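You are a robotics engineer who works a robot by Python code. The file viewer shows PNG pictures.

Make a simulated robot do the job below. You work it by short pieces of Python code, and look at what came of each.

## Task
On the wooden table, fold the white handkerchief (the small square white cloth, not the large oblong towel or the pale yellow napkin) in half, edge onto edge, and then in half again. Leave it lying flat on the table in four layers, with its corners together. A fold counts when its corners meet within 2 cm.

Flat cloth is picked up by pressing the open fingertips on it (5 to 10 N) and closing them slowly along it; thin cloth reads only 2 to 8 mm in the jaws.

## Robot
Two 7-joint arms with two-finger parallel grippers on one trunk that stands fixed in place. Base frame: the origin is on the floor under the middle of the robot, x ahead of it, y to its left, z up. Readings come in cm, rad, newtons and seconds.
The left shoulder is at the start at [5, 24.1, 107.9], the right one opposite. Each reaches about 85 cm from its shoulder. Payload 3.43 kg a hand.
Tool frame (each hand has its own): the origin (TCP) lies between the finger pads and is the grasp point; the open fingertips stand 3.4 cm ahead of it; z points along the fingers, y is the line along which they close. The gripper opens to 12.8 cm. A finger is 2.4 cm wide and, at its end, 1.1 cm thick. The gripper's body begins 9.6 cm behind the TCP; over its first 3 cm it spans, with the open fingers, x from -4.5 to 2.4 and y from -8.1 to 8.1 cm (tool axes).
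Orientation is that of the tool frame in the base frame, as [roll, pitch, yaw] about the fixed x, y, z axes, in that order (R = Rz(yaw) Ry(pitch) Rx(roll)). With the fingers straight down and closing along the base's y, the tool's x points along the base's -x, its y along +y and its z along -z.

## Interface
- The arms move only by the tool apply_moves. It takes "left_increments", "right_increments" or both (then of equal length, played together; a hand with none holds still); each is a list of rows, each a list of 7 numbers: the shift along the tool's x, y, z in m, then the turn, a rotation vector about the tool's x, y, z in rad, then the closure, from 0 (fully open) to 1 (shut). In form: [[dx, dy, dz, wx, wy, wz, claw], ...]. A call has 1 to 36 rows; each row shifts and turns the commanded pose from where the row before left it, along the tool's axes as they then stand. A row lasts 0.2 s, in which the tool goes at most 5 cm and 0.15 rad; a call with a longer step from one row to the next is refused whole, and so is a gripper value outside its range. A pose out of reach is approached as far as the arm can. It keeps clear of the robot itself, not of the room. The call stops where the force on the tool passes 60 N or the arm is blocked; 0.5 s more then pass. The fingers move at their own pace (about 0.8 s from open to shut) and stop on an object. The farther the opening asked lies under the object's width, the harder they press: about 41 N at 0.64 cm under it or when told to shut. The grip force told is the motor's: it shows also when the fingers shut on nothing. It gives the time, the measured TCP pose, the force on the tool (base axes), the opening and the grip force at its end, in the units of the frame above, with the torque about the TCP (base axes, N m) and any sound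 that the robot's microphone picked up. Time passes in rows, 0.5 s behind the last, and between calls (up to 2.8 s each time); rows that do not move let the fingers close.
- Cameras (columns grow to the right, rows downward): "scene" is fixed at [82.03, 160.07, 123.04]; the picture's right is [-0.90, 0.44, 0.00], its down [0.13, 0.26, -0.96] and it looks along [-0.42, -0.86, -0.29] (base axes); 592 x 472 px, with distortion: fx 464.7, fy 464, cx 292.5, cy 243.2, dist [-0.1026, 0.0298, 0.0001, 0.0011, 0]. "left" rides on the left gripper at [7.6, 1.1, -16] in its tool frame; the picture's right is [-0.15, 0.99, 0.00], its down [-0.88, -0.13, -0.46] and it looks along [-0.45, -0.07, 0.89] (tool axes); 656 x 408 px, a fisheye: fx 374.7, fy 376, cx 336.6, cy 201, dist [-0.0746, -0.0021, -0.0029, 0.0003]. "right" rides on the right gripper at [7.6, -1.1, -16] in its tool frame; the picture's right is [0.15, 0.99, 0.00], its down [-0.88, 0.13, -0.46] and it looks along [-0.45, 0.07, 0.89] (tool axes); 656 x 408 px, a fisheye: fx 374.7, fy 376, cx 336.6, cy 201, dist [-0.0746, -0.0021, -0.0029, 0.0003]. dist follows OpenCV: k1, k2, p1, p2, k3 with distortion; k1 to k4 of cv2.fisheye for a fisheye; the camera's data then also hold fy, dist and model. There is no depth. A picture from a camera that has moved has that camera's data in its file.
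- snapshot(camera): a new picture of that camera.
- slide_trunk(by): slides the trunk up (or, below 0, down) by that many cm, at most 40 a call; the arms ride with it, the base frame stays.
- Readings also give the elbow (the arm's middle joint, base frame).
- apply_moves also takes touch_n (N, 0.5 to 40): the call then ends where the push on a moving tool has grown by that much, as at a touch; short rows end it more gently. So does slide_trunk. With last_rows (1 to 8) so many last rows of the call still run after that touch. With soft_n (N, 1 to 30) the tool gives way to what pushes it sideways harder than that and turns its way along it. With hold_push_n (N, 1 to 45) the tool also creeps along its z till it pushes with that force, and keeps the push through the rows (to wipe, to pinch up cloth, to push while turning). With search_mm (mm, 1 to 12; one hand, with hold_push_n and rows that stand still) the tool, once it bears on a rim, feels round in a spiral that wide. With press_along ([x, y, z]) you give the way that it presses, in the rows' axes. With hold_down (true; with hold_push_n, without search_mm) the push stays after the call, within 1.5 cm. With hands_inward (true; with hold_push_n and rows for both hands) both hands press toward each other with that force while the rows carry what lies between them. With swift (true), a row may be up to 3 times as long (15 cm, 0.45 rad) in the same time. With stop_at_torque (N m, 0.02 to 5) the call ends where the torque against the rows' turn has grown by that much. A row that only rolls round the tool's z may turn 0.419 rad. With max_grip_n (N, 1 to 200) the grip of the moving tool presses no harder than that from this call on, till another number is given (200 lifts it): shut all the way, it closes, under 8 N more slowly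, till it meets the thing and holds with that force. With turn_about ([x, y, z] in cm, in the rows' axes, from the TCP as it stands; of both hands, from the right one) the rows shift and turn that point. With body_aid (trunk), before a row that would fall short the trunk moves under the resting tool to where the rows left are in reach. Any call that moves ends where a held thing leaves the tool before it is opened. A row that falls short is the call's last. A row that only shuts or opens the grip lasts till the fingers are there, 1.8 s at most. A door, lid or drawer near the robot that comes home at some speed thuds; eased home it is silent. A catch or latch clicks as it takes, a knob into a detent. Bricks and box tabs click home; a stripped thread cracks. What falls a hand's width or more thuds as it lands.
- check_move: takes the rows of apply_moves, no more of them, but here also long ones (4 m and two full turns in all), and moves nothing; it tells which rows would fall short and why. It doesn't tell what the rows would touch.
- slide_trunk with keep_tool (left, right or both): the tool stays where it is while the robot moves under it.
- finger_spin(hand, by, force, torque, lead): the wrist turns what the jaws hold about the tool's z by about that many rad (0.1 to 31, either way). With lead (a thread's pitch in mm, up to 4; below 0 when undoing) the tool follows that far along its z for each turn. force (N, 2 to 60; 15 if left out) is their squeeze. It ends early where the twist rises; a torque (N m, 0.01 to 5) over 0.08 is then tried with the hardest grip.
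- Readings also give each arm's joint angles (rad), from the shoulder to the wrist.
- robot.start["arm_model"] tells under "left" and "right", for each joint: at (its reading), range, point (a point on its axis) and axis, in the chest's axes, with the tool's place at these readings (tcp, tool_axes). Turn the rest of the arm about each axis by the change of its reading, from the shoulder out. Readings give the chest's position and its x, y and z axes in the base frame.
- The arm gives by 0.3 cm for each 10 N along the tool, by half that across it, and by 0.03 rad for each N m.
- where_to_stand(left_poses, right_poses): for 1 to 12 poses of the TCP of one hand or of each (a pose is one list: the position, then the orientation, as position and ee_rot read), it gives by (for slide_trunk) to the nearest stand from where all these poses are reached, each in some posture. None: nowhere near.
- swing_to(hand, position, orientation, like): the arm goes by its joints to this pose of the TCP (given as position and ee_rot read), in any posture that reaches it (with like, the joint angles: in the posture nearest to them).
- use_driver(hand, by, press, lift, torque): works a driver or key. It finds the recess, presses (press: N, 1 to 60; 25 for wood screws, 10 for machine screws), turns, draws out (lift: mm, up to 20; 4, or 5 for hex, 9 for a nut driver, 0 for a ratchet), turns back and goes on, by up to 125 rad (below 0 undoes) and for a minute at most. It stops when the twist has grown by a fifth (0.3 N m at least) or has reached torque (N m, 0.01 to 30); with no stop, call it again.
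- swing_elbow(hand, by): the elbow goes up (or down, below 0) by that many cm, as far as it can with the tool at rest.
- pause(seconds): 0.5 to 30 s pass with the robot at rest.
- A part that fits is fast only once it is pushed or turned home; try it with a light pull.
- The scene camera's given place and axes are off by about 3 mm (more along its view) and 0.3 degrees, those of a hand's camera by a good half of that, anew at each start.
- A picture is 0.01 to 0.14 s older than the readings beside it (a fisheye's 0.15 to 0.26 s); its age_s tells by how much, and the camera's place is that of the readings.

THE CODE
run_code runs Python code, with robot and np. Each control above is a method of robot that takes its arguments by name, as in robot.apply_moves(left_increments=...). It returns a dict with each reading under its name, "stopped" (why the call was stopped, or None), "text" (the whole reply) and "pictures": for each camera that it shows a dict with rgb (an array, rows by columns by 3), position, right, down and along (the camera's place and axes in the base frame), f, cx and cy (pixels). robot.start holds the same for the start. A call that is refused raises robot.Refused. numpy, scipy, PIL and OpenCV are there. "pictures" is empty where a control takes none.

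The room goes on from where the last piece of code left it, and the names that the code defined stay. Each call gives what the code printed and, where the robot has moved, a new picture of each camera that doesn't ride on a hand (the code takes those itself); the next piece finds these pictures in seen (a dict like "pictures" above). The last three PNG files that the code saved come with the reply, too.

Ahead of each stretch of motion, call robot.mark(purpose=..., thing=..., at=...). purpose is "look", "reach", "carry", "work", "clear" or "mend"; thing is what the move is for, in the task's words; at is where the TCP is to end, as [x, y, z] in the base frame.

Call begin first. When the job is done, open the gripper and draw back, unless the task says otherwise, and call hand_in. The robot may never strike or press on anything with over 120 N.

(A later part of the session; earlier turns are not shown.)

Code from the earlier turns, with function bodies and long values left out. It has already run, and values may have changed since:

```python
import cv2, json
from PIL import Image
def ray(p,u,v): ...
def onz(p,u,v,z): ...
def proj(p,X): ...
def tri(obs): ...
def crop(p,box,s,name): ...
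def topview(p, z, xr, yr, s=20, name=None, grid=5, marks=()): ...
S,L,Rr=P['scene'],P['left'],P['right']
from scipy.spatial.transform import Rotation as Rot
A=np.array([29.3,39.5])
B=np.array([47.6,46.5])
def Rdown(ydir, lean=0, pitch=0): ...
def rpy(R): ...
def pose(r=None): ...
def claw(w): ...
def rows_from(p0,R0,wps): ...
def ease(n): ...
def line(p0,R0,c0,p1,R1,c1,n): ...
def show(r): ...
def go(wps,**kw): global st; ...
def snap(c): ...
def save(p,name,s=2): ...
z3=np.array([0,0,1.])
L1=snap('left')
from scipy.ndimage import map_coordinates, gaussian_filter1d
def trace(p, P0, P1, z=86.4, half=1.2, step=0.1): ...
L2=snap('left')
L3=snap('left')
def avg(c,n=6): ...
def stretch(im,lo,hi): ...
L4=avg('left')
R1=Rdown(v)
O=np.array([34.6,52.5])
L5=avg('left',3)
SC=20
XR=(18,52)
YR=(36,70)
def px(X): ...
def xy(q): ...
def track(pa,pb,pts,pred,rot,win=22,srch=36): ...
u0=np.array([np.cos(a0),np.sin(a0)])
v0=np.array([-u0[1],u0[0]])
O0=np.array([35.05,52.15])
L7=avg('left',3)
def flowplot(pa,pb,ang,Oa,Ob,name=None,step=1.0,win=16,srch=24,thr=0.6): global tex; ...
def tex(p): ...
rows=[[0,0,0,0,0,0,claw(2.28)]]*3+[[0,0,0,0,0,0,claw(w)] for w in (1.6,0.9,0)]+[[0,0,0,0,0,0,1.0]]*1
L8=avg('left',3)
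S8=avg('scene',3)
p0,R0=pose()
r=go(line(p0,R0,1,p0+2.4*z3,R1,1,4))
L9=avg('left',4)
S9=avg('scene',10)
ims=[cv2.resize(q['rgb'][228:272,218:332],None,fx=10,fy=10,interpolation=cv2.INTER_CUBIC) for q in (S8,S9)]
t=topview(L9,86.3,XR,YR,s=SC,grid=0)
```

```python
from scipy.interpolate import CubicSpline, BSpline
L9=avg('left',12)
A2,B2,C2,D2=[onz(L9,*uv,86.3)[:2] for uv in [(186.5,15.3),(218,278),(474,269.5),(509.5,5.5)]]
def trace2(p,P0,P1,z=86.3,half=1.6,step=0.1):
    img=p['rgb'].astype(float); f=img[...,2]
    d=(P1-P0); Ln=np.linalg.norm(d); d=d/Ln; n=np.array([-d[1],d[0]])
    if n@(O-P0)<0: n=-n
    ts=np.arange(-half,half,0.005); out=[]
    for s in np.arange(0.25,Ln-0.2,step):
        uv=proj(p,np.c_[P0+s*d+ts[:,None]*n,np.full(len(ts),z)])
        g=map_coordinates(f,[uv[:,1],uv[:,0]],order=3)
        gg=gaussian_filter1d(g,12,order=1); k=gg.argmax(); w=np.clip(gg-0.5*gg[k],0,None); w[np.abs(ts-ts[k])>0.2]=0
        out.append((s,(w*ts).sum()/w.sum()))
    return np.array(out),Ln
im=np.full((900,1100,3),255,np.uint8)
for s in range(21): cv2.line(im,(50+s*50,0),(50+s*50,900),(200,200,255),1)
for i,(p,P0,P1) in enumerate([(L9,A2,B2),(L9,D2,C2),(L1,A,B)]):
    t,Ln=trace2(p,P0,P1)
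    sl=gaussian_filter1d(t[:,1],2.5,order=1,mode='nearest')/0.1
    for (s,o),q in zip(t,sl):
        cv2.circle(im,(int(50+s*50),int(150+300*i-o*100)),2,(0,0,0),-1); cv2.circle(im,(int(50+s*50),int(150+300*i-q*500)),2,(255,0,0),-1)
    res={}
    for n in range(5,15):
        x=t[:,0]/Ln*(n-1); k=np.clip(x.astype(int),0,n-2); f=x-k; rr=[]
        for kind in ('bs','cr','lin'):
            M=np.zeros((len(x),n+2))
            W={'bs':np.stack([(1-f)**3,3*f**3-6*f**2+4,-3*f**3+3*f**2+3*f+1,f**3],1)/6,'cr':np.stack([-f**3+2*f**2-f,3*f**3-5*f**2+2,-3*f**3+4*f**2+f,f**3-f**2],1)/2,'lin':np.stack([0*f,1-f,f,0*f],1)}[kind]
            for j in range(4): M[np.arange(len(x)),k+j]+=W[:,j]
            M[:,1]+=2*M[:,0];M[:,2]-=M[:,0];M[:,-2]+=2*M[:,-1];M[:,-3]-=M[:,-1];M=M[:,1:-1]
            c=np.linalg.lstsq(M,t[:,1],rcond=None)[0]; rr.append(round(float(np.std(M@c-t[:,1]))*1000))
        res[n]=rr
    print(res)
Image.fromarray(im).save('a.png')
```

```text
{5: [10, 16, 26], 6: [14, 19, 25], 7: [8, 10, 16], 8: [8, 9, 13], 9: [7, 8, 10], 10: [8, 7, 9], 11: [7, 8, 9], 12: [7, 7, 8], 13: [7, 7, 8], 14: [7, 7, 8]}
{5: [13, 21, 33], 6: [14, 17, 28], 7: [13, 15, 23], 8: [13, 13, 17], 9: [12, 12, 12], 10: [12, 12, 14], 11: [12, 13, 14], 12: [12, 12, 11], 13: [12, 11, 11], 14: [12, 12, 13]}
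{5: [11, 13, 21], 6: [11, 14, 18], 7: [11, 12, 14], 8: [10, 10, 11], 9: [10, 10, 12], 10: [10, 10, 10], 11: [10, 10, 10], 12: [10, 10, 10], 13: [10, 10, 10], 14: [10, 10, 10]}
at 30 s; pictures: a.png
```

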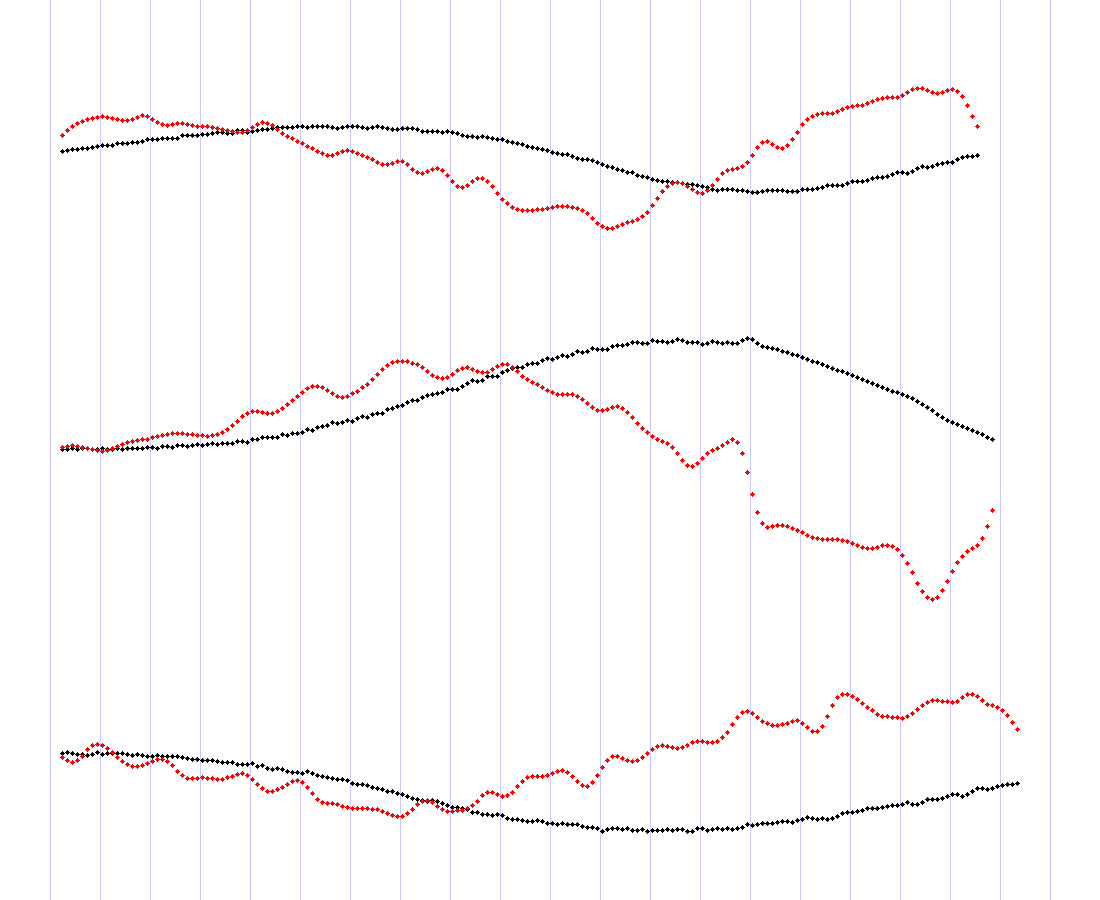

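```python
for pxl in [(250,255.5),(258,251.5),(266,249.5)]:
    print([np.round(onz(S9,*pxl,z),1).tolist() for z in (86.3,87,87.7,88.4)])
a=np.radians(8.5); u=np.array([np.cos(a),np.sin(a)]); v=np.array([-u[1],u[0]]); u3=np.array([*u,0]); v3=np.array([*v,0])
R1=Rdown(v); O=(A2+B2+C2+D2)/4; print(O)
robot.mark(purpose='mend',thing='white handkerchief',at=[36.1,53.3,89.6])
p0,R0=pose()
r=go(line(p0,R0,1,np.array([*(O+1.5*u),92.0]),R1,0,5))
L10=avg('left',8); S10=avg('scene',6); save(L10,'a.png')
t=topview(L10,86.3,XR,YR,s=SC,grid=0)
Image.fromarray(np.hstack([flowplot(L9,L10,0,O,O),stretch(t,130,215)])).save('b.png')
crop(S10,(200,200,370,300),7,'c.png')
```

```text
[[42.2, 54.8, 86.3], [43.0, 56.8, 87.0], [43.7, 58.8, 87.7], [44.5, 60.8, 88.4]]
[[39.1, 52.5, 86.3], [39.9, 54.6, 87.0], [40.7, 56.6, 87.7], [41.6, 58.7, 88.4]]
[[36.5, 51.9, 86.3], [37.4, 53.9, 87.0], [38.3, 56.0, 87.7], [39.1, 58.0, 88.4]]
[34.61770248 53.11371861]
stopped None; clock 31.8; left_position [36.13, 53.01, 92.07]; left_ee_rot [-3.136, -0.001, -3.0]; left_wrist_force [-0.6, 0.5, -0.1]; left_torque [-0.02, 0.01, -0.01]; left_width 12.8; left_grip_force 0.1; left_joint angles [0.412, 1.559, -0.155, 1.7, 1.599, -1.826, 0.279]; left_elbow [7.06, 55.24, 108.17]; chest position [0.03, -0.1, 107.9];
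at 32 s; pictures: scene, a.png, b.png, c.png
```

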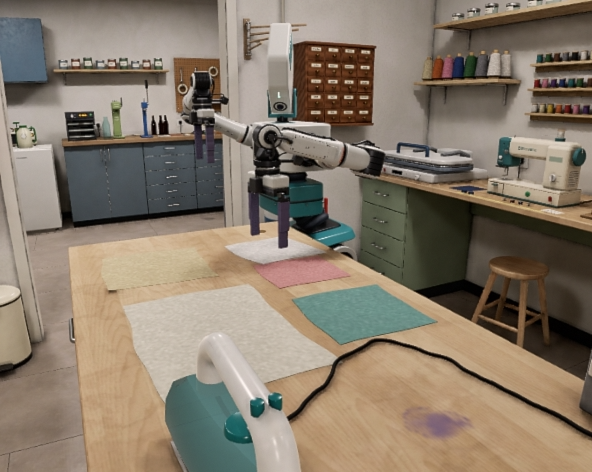

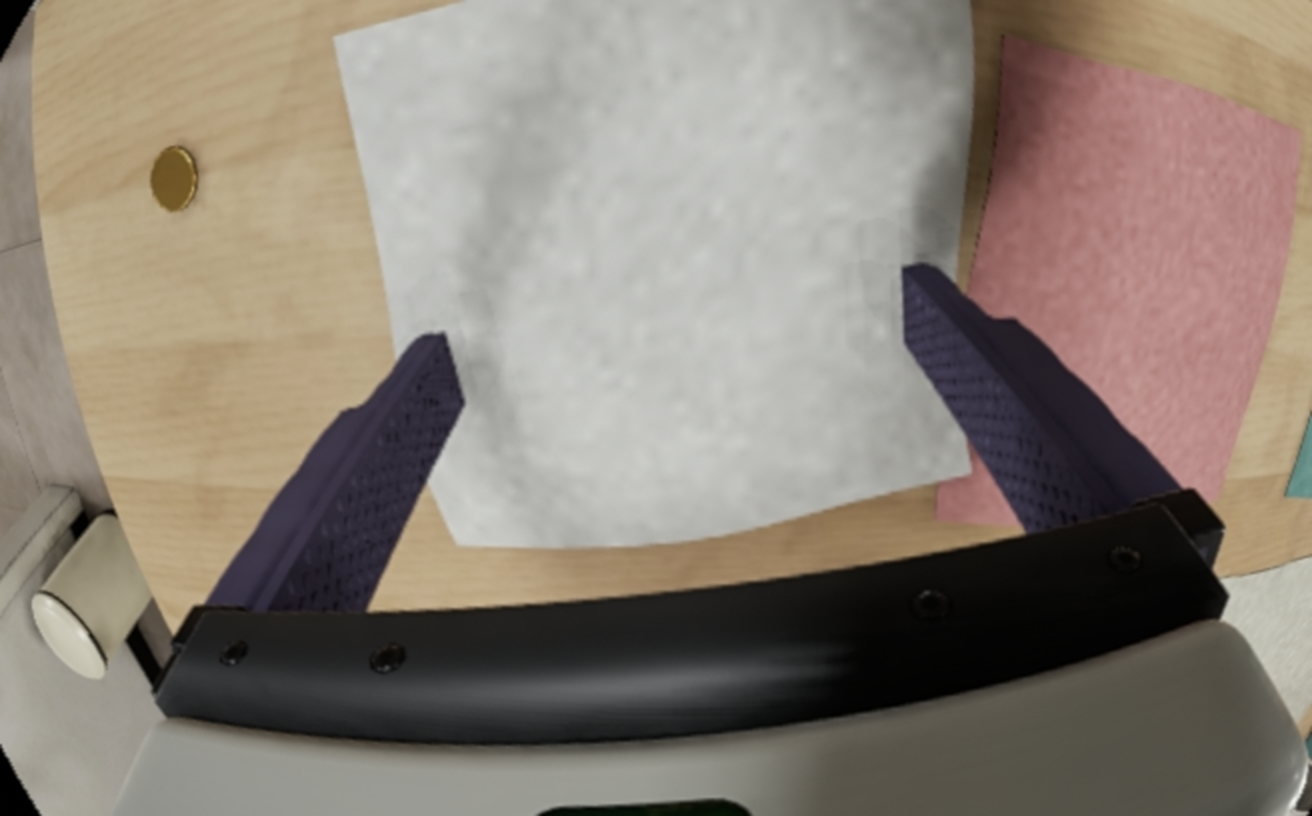

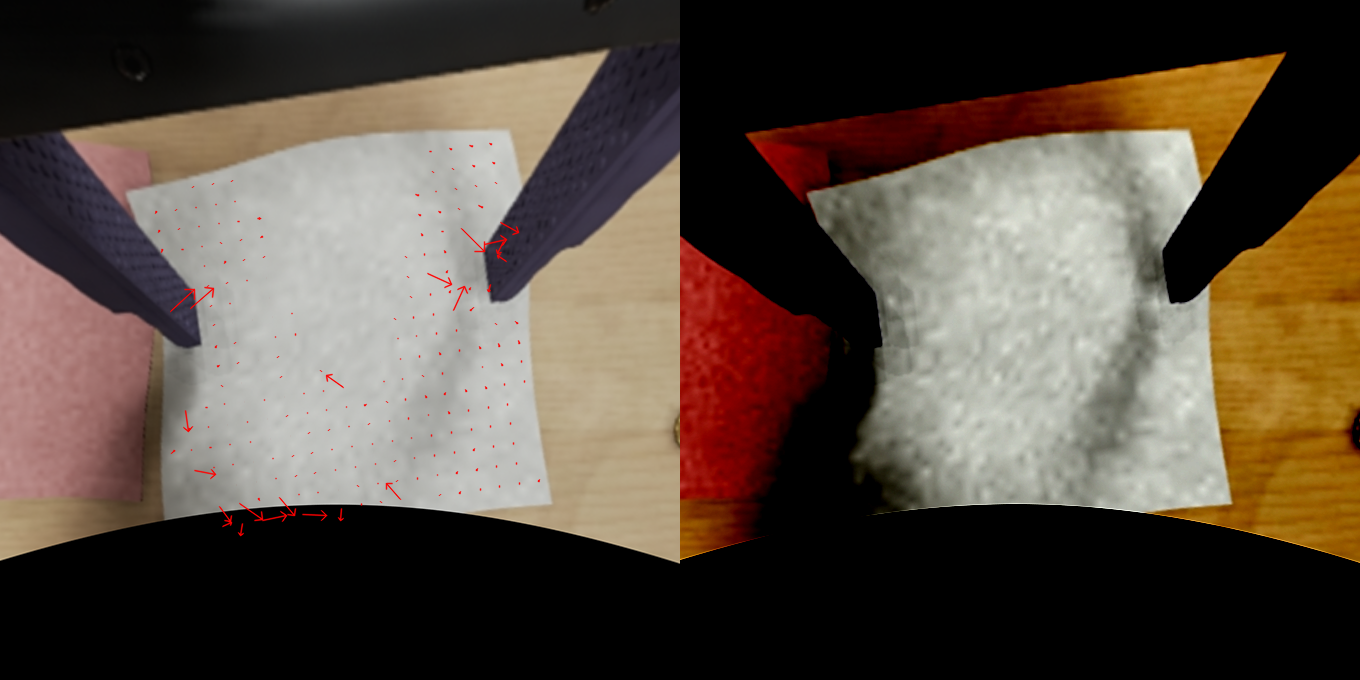

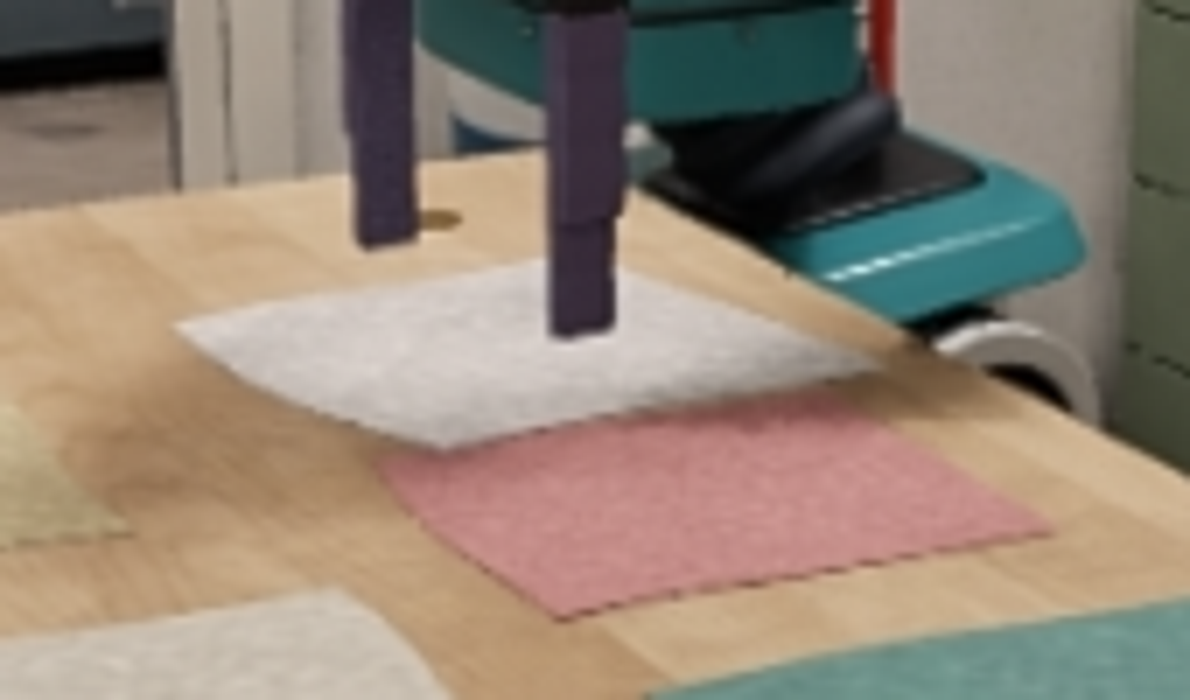

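```python
def mosaic(ps,ws):
    num=0;den=0
    for p,w in zip(ps,ws):
        t,m=tex(p); num=num+t*m*w; den=den+m*w
    return (num/np.maximum(den,1e-6)).astype(np.float32),(den>0).astype(np.float32)
def track2(ta,ma,tb,mb,pts,pred,rot,win=20,srch=30):
    out=[]
    for X in pts:
        q=px(X); c=px(pred(X))
        if ma[int(q[1]),int(q[0])]<1: out.append(None); continue
        best=None
        for dr in (-10,-5,0,5,10):
            M=cv2.getRotationMatrix2D((float(q[0]),float(q[1])),rot+dr,1); M[:,2]+=np.array([win,win])-q
            T=cv2.warpAffine(ta,M,(2*win+1,2*win+1))
            W=cv2.getRectSubPix(tb,(2*(win+srch)+1,2*(win+srch)+1),(float(c[0]),float(c[1])))
            Rm=cv2.matchTemplate(W+np.random.randn(*W.shape).astype(np.float32)*0.05,T,cv2.TM_CCOEFF_NORMED); _,mx,_,lc=cv2.minMaxLoc(Rm)
            if best is None or mx>best[1]: best=(xy(c+np.array(lc)-srch),mx)
        out.append(best)
    return out
ta,ma=mosaic([L1,L2,L],[1,1,0.3]); tb,mb=mosaic([L10,L9],[1,1])
gs=np.arange(-9,9.1,1.0); pts=[O0+i*u0+j*v0 for i in gs for j in gs]; n=len(gs)
Rm=Rot.from_euler('z',-12.1,degrees=True).as_matrix()[:2,:2]
o=track2(ta,ma,tb,mb,pts,lambda X:O+Rm@(X-O0),-12)
im=cv2.resize(topview(L10,86.3,XR,YR,s=SC,grid=0),None,fx=2,fy=2); ok=lambda k:o[k] is not None and o[k][1]>0.6
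pp=lambda k:tuple((2*px(o[k][0])).astype(int).tolist())
for i in range(n):
    for j in range(n):
        k=i*n+j
        if not ok(k): continue
        cv2.circle(im,pp(k),3,(255,0,0),-1)
        for k2 in ([k+1] if j<n-1 else [])+([k+n] if i<n-1 else []):
            if ok(k2) and np.linalg.norm(o[k][0]-o[k2][0])<1.5: cv2.line(im,pp(k),pp(k2),(0,0,255),1)
Image.fromarray(im[200:1200,200:1200]).save('a.png')
```

```text
at 32 s; pictures: a.png
```

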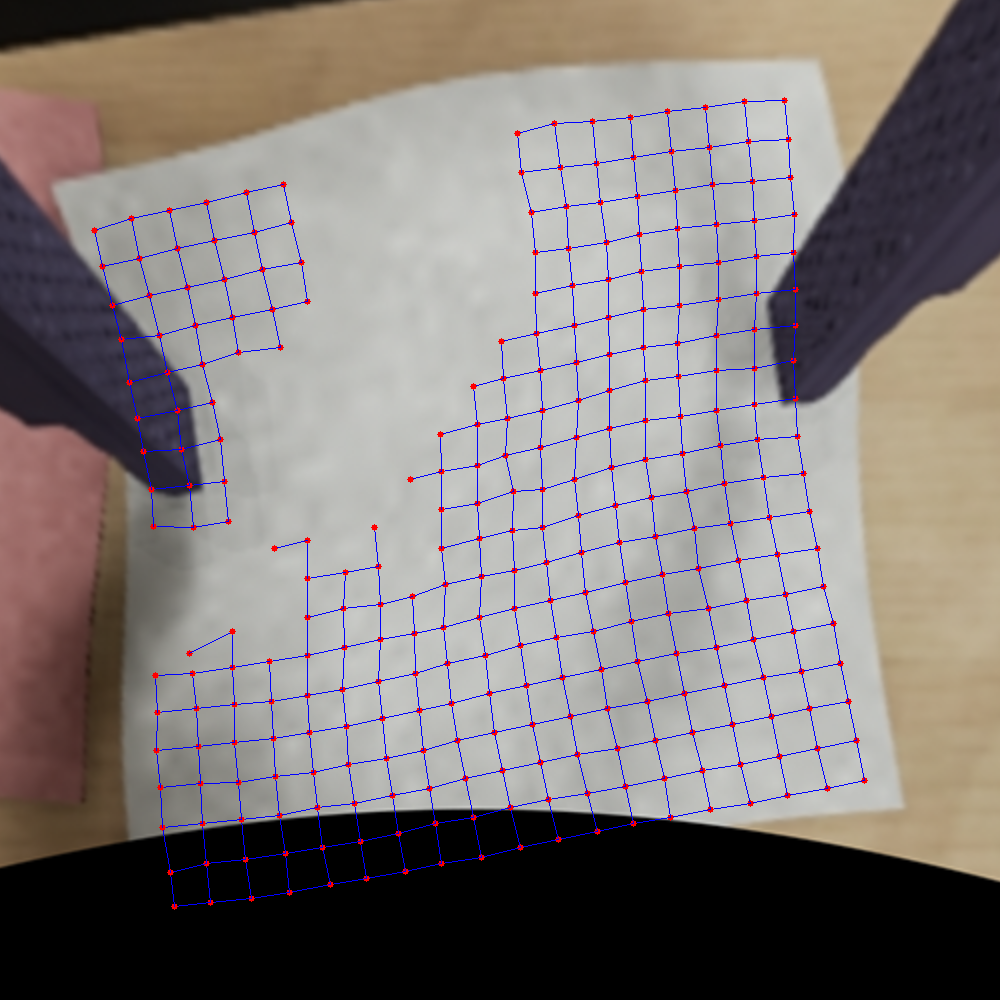

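```python
def prof(p,cols,r0,r1):
    g=p['rgb'].astype(float)[...,1]; out=[]
    for c in cols:
        a=g[r0:r1,c]; gg=-np.gradient(a); k=gg.argmax(); w=np.clip(gg[k-2:k+3],0,None); out.append(round(r0+float((w*np.arange(k-2,k+3)).sum()/w.sum()),2))
    return out
cols=list(range(320,353,4))
for nm,q in [('L3 pressed',L3),('L4 air',L4),('L8 pressed',L8),('L9 air',L9)]: print(nm,prof(q,cols,138,160))
cols=[288,292,296,298]
for nm,q in [('L1 air',L1),('L2 touch',L2)]: print(nm,prof(q,cols,145,165),prof(q,[372,376,380,384],134,152))
ims=[cv2.resize(q['rgb'][135:175,305:370],None,fx=9,fy=9,interpolation=cv2.INTER_CUBIC) for q in (L3,L4,L8,L9)]
Image.fromarray(np.vstack([np.hstack(ims[:2]),np.hstack(ims[2:])])).save('a.png')
crop(Rr,(170,120,250,200),12,'b.png')
# table height from fixed features seen in several pictures
def coin(p,X=(30.6,35.05,86.3)):
    q=proj(p,X)[0]; x0,y0=int(q[0])-22,int(q[1])-26; w=p['rgb'][y0:y0+52,x0:x0+44].astype(float); b=w[...,2]; m=np.clip((np.median(b)-b)/(np.median(b)-np.percentile(b,4)),0,1)>0.5
    yy,xx=np.nonzero(m); return xx.mean()+x0,yy.mean()+y0
obs=[(q,*coin(q)) for q in (L1,L4,L5,L8,L9,L10)]+[(L,329.3,158)]
print(tri(obs))
```

```text
L3 pressed [149.51, 147.79, 147.22, 147.32, 146.84, 145.92, 145.02, 145.27, 146.99]
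L4 air [149.6, 148.05, 147.45, 147.48, 146.91, 146.02, 145.12, 145.28, 147.03]
L8 pressed [149.55, 147.84, 147.26, 147.34, 146.97, 146.02, 145.09, 145.3, 147.03]
L9 air [149.63, 147.99, 147.42, 147.5, 146.96, 146.06, 145.12, 145.27, 147.04]
L1 air [153.86, 153.02, 153.15, 152.8] [142.13, 140.94, 140.68, 141.26]
L2 touch [153.74, 152.84, 153.08, 152.56] [142.1, 140.88, 140.63, 141.14]
(array([30.64634977, 35.04835101, 86.16829915]), [0.01, 0.14, 0.06, 0.05, 0.03, 0.16, 0.04])
at 32 s; pictures: a.png, b.png
```

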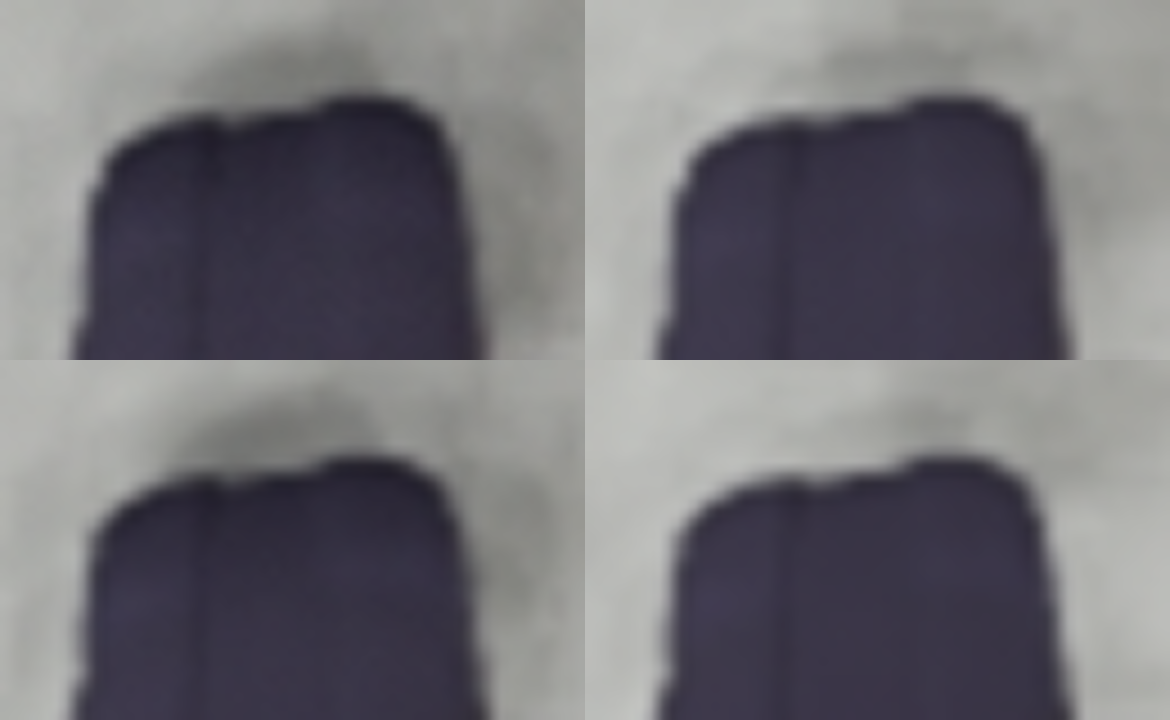

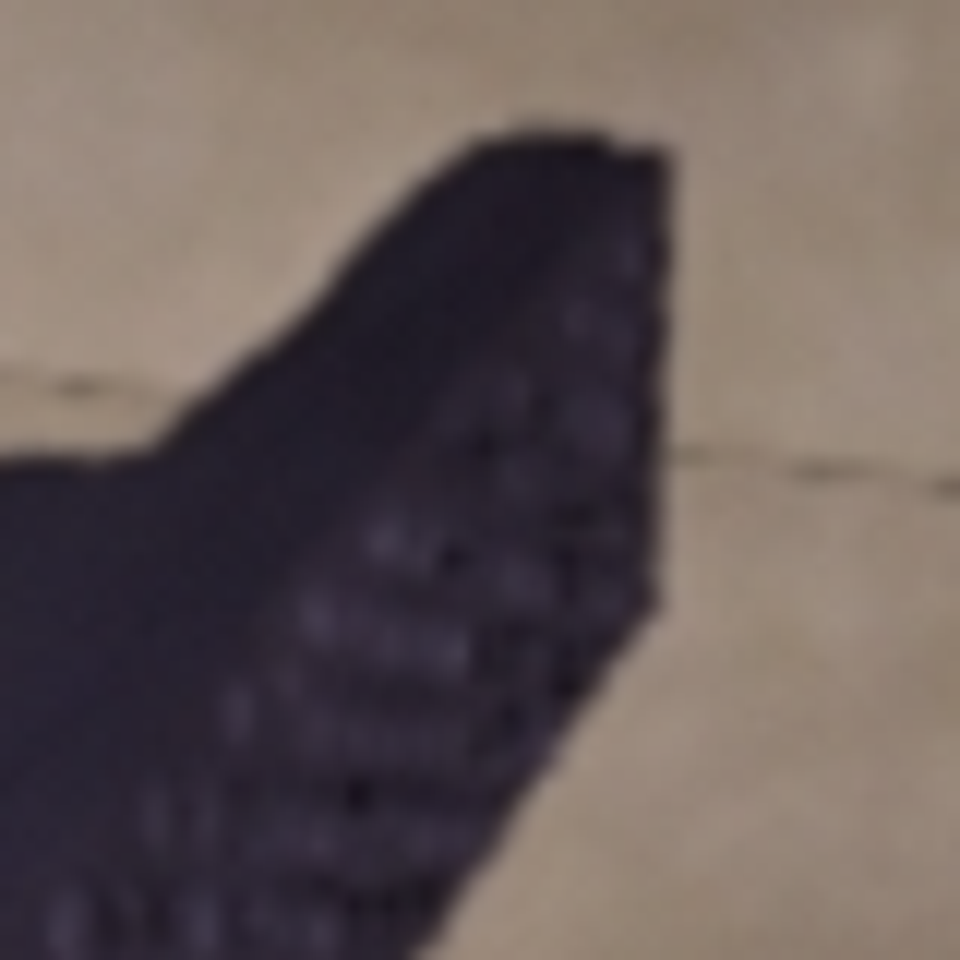

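```python
for i in (7,8,9,10): print([ (np.round(o[i*n+j][0],1).tolist() if ok(i*n+j) else None) for j in (0,8,9,18)])
G=O+0.8*u
wps=[(np.array([*G,z]),R1,0) for z in (91.3,90.7,90.25,89.95,89.7,89.45,89.2)]
r=go(wps,touch_n=3)
L11=avg('left',3)
robot.mark(purpose='work',thing='white handkerchief',at=[35.4,53.2,89.6])
rows=[[0,0,0,0,0,0,0]]*3+[[0,0,0,0,0,0,claw(w)] for w in np.arange(12.4,6.3,-0.4)]
r=robot.apply_moves(left_increments=rows,hold_push_n=10); st=r; show(r)
L12=avg('left',3); save(L12,'a.png'); S12=avg('scene',3); crop(S12,(200,200,370,300),7,'b.png')
Image.fromarray(flowplot(L11,L12,0,O,O,srch=60)).save('c.png')
```

```text
[[34.2, 44.8], [32.7, 52.1], [32.6, 53.0], None]
[[35.2, 44.9], [33.7, 52.2], [33.5, 53.0], None]
[[36.1, 45.1], [34.7, 52.2], [34.4, 53.1], None]
[[37.0, 45.1], [35.6, 52.4], [35.4, 53.1], [33.8, 61.2]]
stopped stopped in row 7 (left hand): the force on the tool changed by as much as was asked; the commanded pose now lies on the row's line, as far along as the tool got; clock 34.1; left_position [35.28, 53.21, 89.71]; left_ee_rot [3.139, 0.002, -2.99]; left_wrist_force [0.4, 0.5, 1.4]; left_torque [-0.05, -0.02, -0.03]; left_width 12.8; left_grip_force 0.0; left_joint angles [0.304, 1.763, -0.295, 1.744, 1.751, -1.553, 0.265]; left_elbow [5.13, 54.69, 113.18]; chest position [-0.06, -0.03, 107.67]; 
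stopped None; clock 41.5; left_position [35.27, 53.25, 89.67]; left_ee_rot [3.14, 0.004, -2.991]; left_wrist_force [-0.8, -0.6, 8.1]; left_torque [-0.09, 0.03, -0.03]; left_width 6.32; left_grip_force 1.9; left_joint angles [0.314, 1.766, -0.311, 1.744, 1.752, -1.545, 0.26]; left_elbow [5.23, 54.43, 113.39]; chest position [-0.09, -0.08, 107.68];
at 42 s; pictures: scene, a.png, b.png, c.png
```

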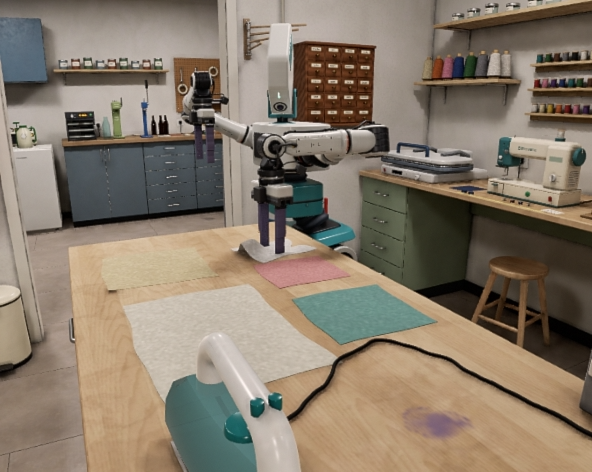

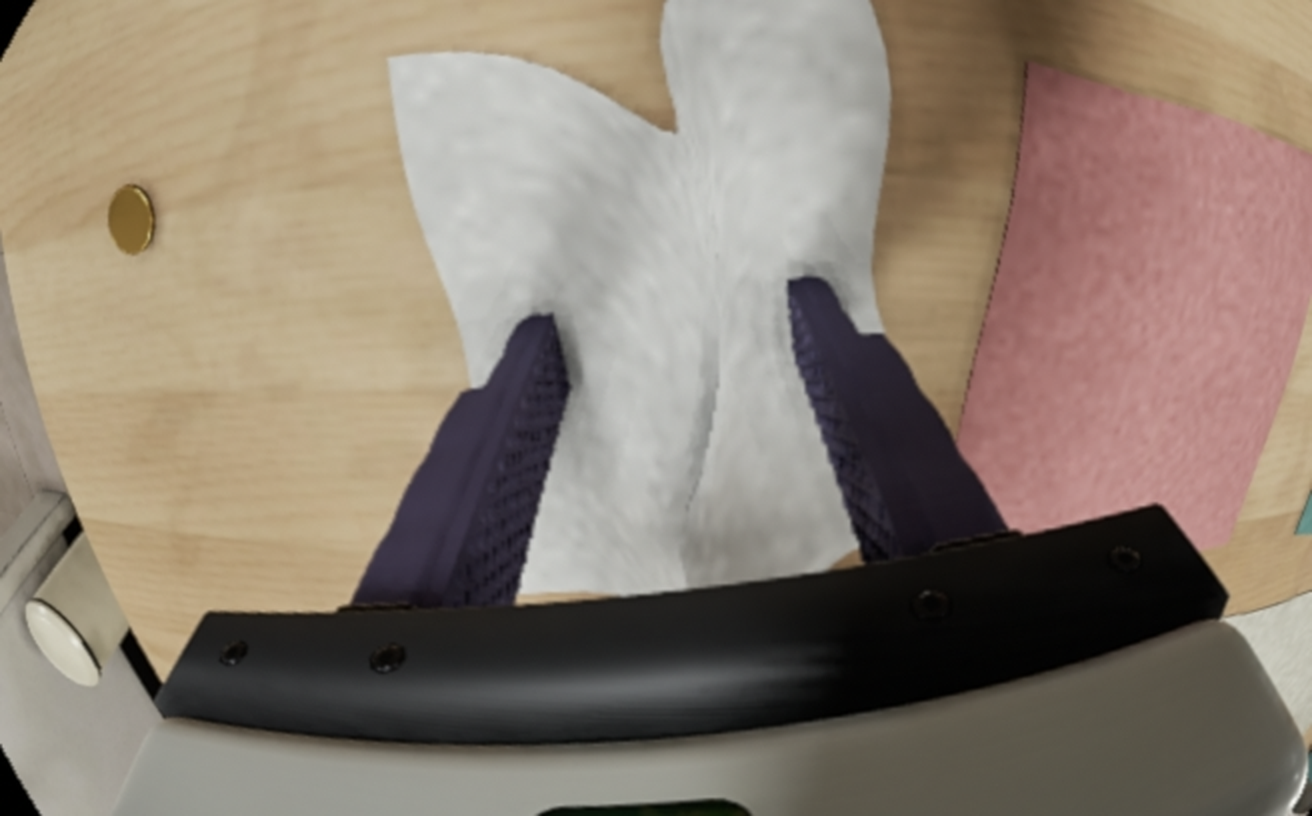

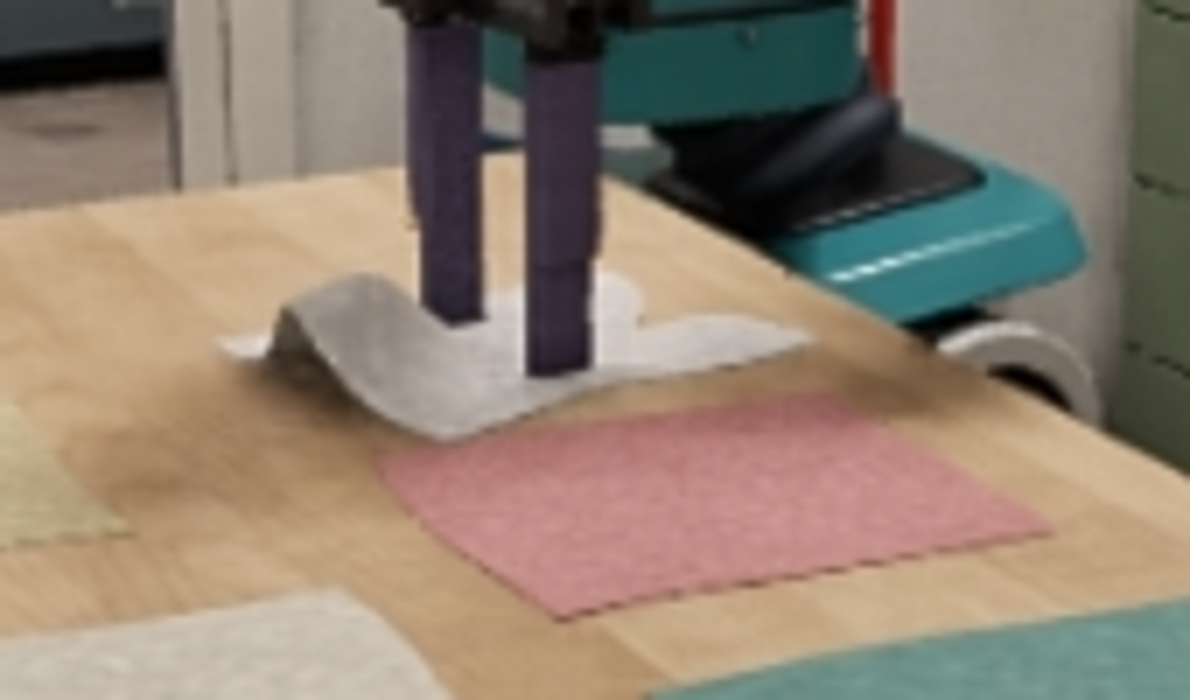

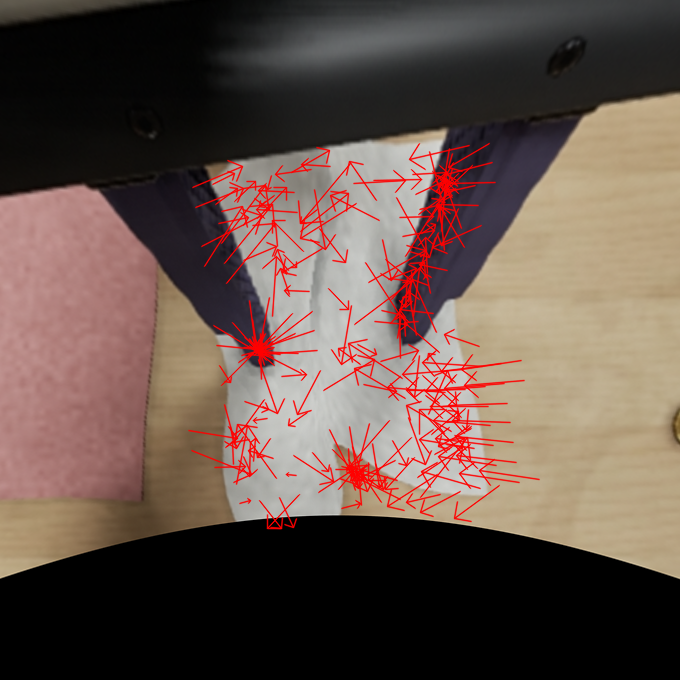

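```python
L12=avg('left',8); S12=avg('scene',8); R12=avg('right',6)
im=cv2.resize(L12['rgb'][0:310,180:460],None,fx=4,fy=4,interpolation=cv2.INTER_CUBIC); Image.fromarray(stretch(im,100,215)).save('a.png')
crop(S12,(222,228,326,272),11,'b.png'); crop(R12,(586,90,656,260),7,'c.png')
```

```text
at 42 s; pictures: a.png, b.png, c.png
```

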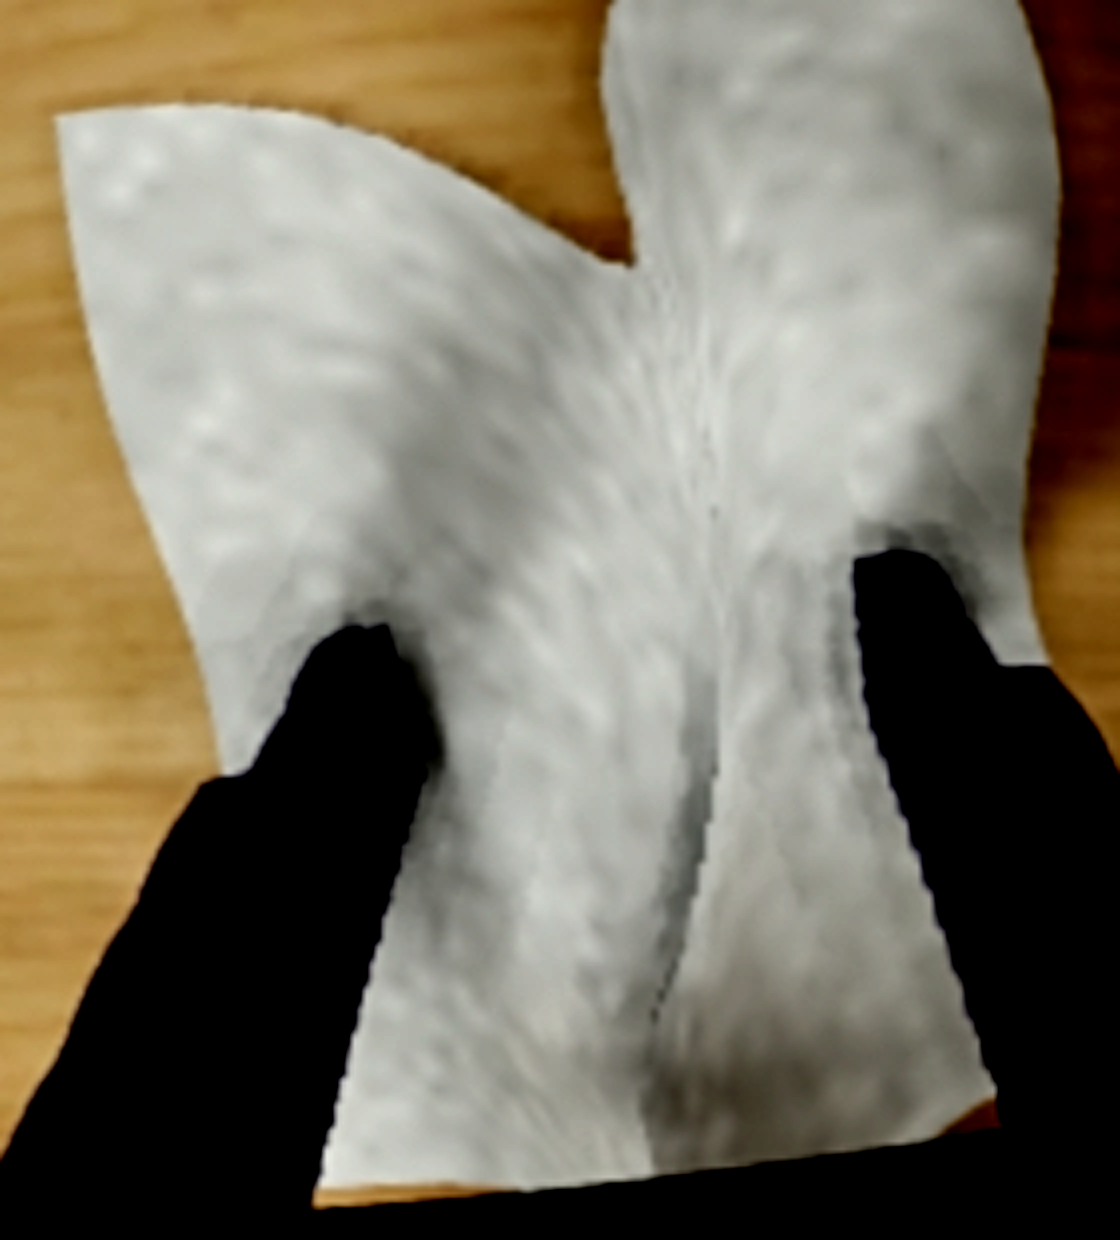

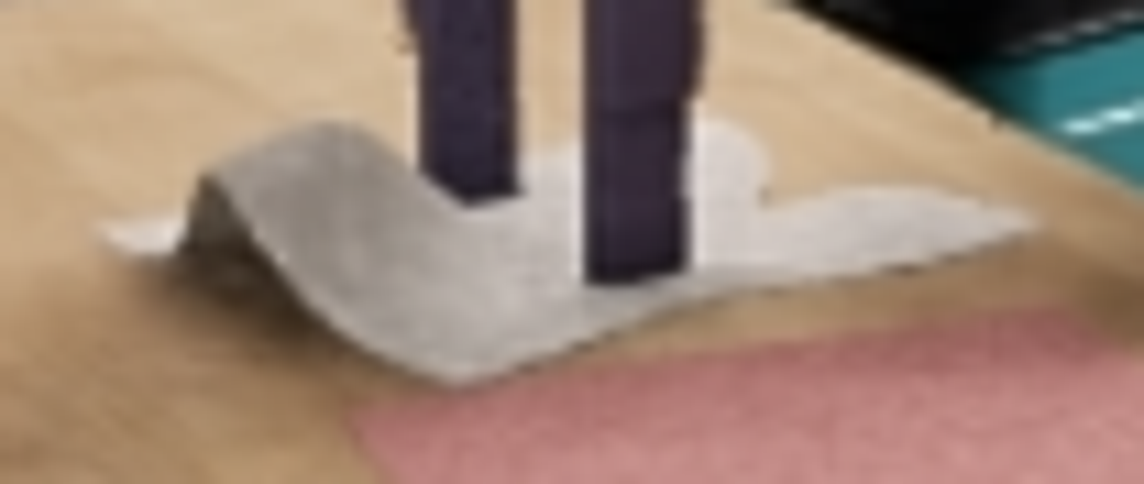

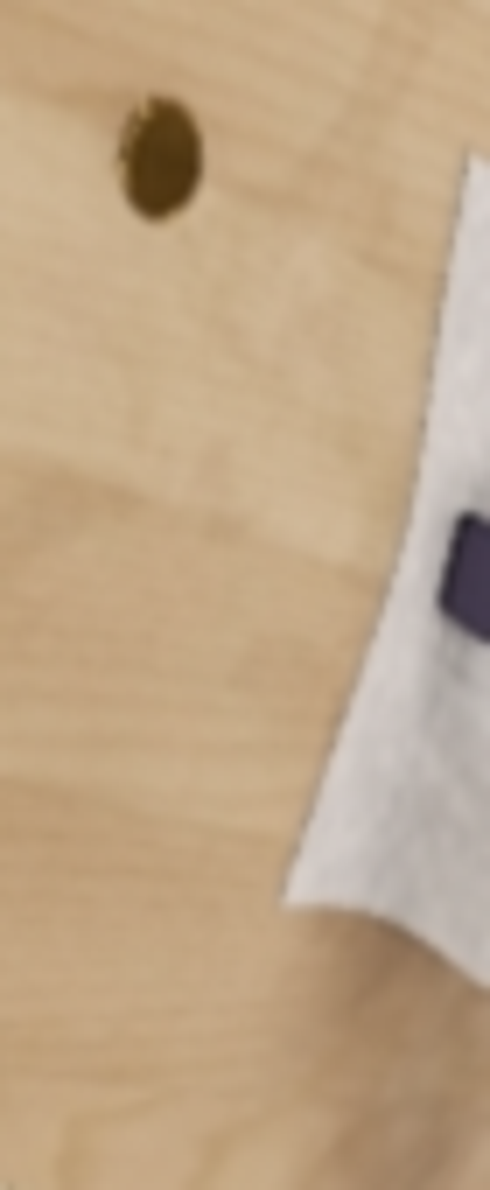

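```python
from scipy.optimize import least_squares
from scipy.spatial import cKDTree
def mask_edge(p,sc=4):
    im=cv2.resize(p['rgb'],None,fx=sc,fy=sc,interpolation=cv2.INTER_CUBIC).astype(float)
    m=((im[...,2]>0.80*im[...,0])&(im[...,2]>95)&(im[...,1]>0.93*im[...,0])).astype(np.uint8)
    nl,lab,stt,_=cv2.connectedComponentsWithStats(m); return m,lab,stt
m,lab,stt=mask_edge(L12); k=lab[100*4,330*4]
cs,_=cv2.findContours((lab==k).astype(np.uint8),cv2.RETR_EXTERNAL,cv2.CHAIN_APPROX_NONE); c=(cs[0][:,0]+0.5)/4-0.5
sel=c[(c[:,1]>1)&(c[:,1]<70)&(c[:,0]>195.5)&(c[:,0]<345)&~((c[:,0]<215)&(c[:,1]>30.5))]
pts=np.array([onz(L12,*q,86.3)[:2] for q in sel[::3]])
A3=onz(L12,194,29,86.3)[:2]
# D from the scene camera, corrected by its earlier offset
dS=lambda uv:onz(S12,*uv,86.3)[:2]
off=D2-onz(S9,200+880/7-0.5,200+370/7-0.5,86.3)[:2]
D3=dS((222+1040/11-0.5,228+223/11-0.5))+off; print(A3,D3,off)
def curve(Pc,kind,m=25):
    Pe=np.vstack([2*Pc[0]-Pc[1],Pc,2*Pc[-1]-Pc[-2]]); f=np.arange(m)/m
    W={'bs':np.stack([(1-f)**3,3*f**3-6*f**2+4,-3*f**3+3*f**2+3*f+1,f**3],1)/6,'cr':np.stack([-f**3+2*f**2-f,3*f**3-5*f**2+2,-3*f**3+4*f**2+f,f**3-f**2],1)/2}[kind]
    return np.vstack([W@Pe[i:i+4] for i in range(len(Pc)-1)]+[Pc[-1:]])
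poly=np.array([A3,[27.2,48.5],[28.3,51],[31,53.4],[27.5,53],[24.5,53.3],D3]); sl=np.r_[0,np.cumsum(np.linalg.norm(np.diff(poly,axis=0),axis=1))]
ims=[]
for kind in ('bs','cr'):
  for nn in (5,6,7,8,9):
    best=None
    for tr in range(8):
        t=np.linspace(0,sl[-1],nn); P0=np.stack([np.interp(t,sl,poly[:,0]),np.interp(t,sl,poly[:,1])],1)+np.random.randn(nn,2)*0.6
        def res(x):
            Pc=x.reshape(-1,2); cu=curve(Pc,kind,60)
            return np.r_[cKDTree(cu).query(pts)[0]/np.sqrt(len(pts))*10,(Pc[0]-A3)*5,(Pc[-1]-D3)*0.5,0.1*(np.linalg.norm(np.diff(Pc,axis=0),axis=1)-19.8/(nn-1)),
                         2*np.maximum(0,cu[:,0].max()-pts[:,0].max()-0.5)]
        s_=least_squares(res,P0.ravel(),max_nfev=80)
        if best is None or s_.cost<best.cost: best=s_
    Pc=best.x.reshape(-1,2); print(kind,nn,round(best.cost,3),np.round(np.linalg.norm(np.diff(Pc,axis=0),axis=1),1),round(19.8/(nn-1),2))
    im=topview(L12,86.3,(20,36),(44,60),s=15,grid=0); f=lambda X:(int((60-X[1])*15),int((36-X[0])*15))
    for X in curve(Pc,kind): cv2.circle(im,f(X),0,(255,0,0),-1)
    for X in Pc: cv2.circle(im,f(X),3,(0,0,255),-1)
    ims.append(im)
Image.fromarray(np.vstack([np.hstack(ims[:5]),np.hstack(ims[5:])])).save('a.png')
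```

```text
[27.29481169 45.66856059] [23.68201425 56.87270826] [-0.23726132  0.52948384]
bs 5 0.06 [4.3 6.1 6.2 5.6] 4.95
bs 6 0.057 [4.2 5.5 3.  3.2 4.1] 3.96
bs 7 0.03 [2.9 3.5 2.8 3.7 3.  3.3] 3.3
bs 8 0.03 [2.8 3.3 3.1 2.8 2.7 2.9 2.7] 2.83
bs 9 0.024 [2.1 2.8 1.6 2.5 2.4 2.2 2.4 2.4] 2.48
cr 5 0.174 [3.9 4.2 3.2 4.8] 4.95
cr 6 0.132 [3.6 4.4 2.  3.9 3.5] 3.96
cr 7 0.056 [2.6 2.8 2.7 3.  3.4 2.5] 3.3
cr 8 0.053 [1.8 2.9 3.4 1.8 2.4 2.9 2.9] 2.83
cr 9 0.053 [2.5 2.  2.  1.8 1.9 2.2 2.3 2.5] 2.48
at 42 s; pictures: a.png
```

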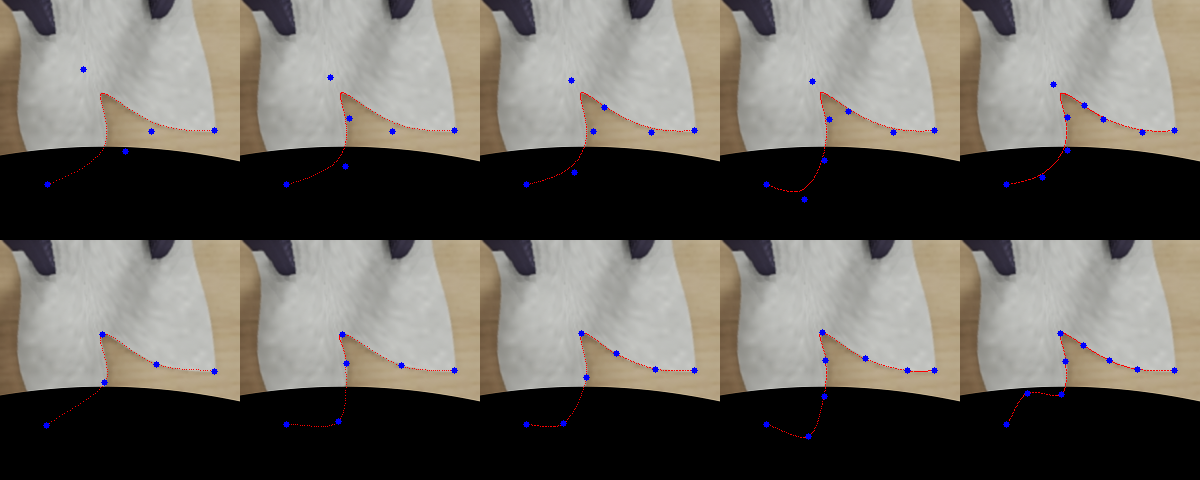

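```python
rows=[[0,0,0,0,0,0,claw(6.4)]]*1+[[0,0,0,0,0,0,claw(w)] for w in np.arange(6.0,0.1,-0.4)]+[[0,0,0,0,0,0,1.0]]*2
r=robot.apply_moves(left_increments=rows,hold_push_n=10); st=r; show(r)
L13=avg('left',3); save(L13,'a.png'); S13=avg('scene',3); crop(S13,(200,200,370,300),7,'b.png')
```

```text
stopped stopped in row 8 (left hand): the held thing left the tool; the commanded pose is now the measured one; clock 45.2; left_position [35.33, 53.27, 89.63]; left_ee_rot [-3.133, 0.011, -2.991]; left_wrist_force [0.2, -0.8, 1.6]; left_torque [-0.06, 0.01, 0.01]; left_width 3.39; left_grip_force 0.8; left_joint angles [0.326, 1.77, -0.321, 1.742, 1.763, -1.536, 0.257]; left_elbow [4.96, 54.86, 113.77]; chest position [-0.06, -0.05, 107.67];
at 46 s; pictures: scene, a.png, b.png
```

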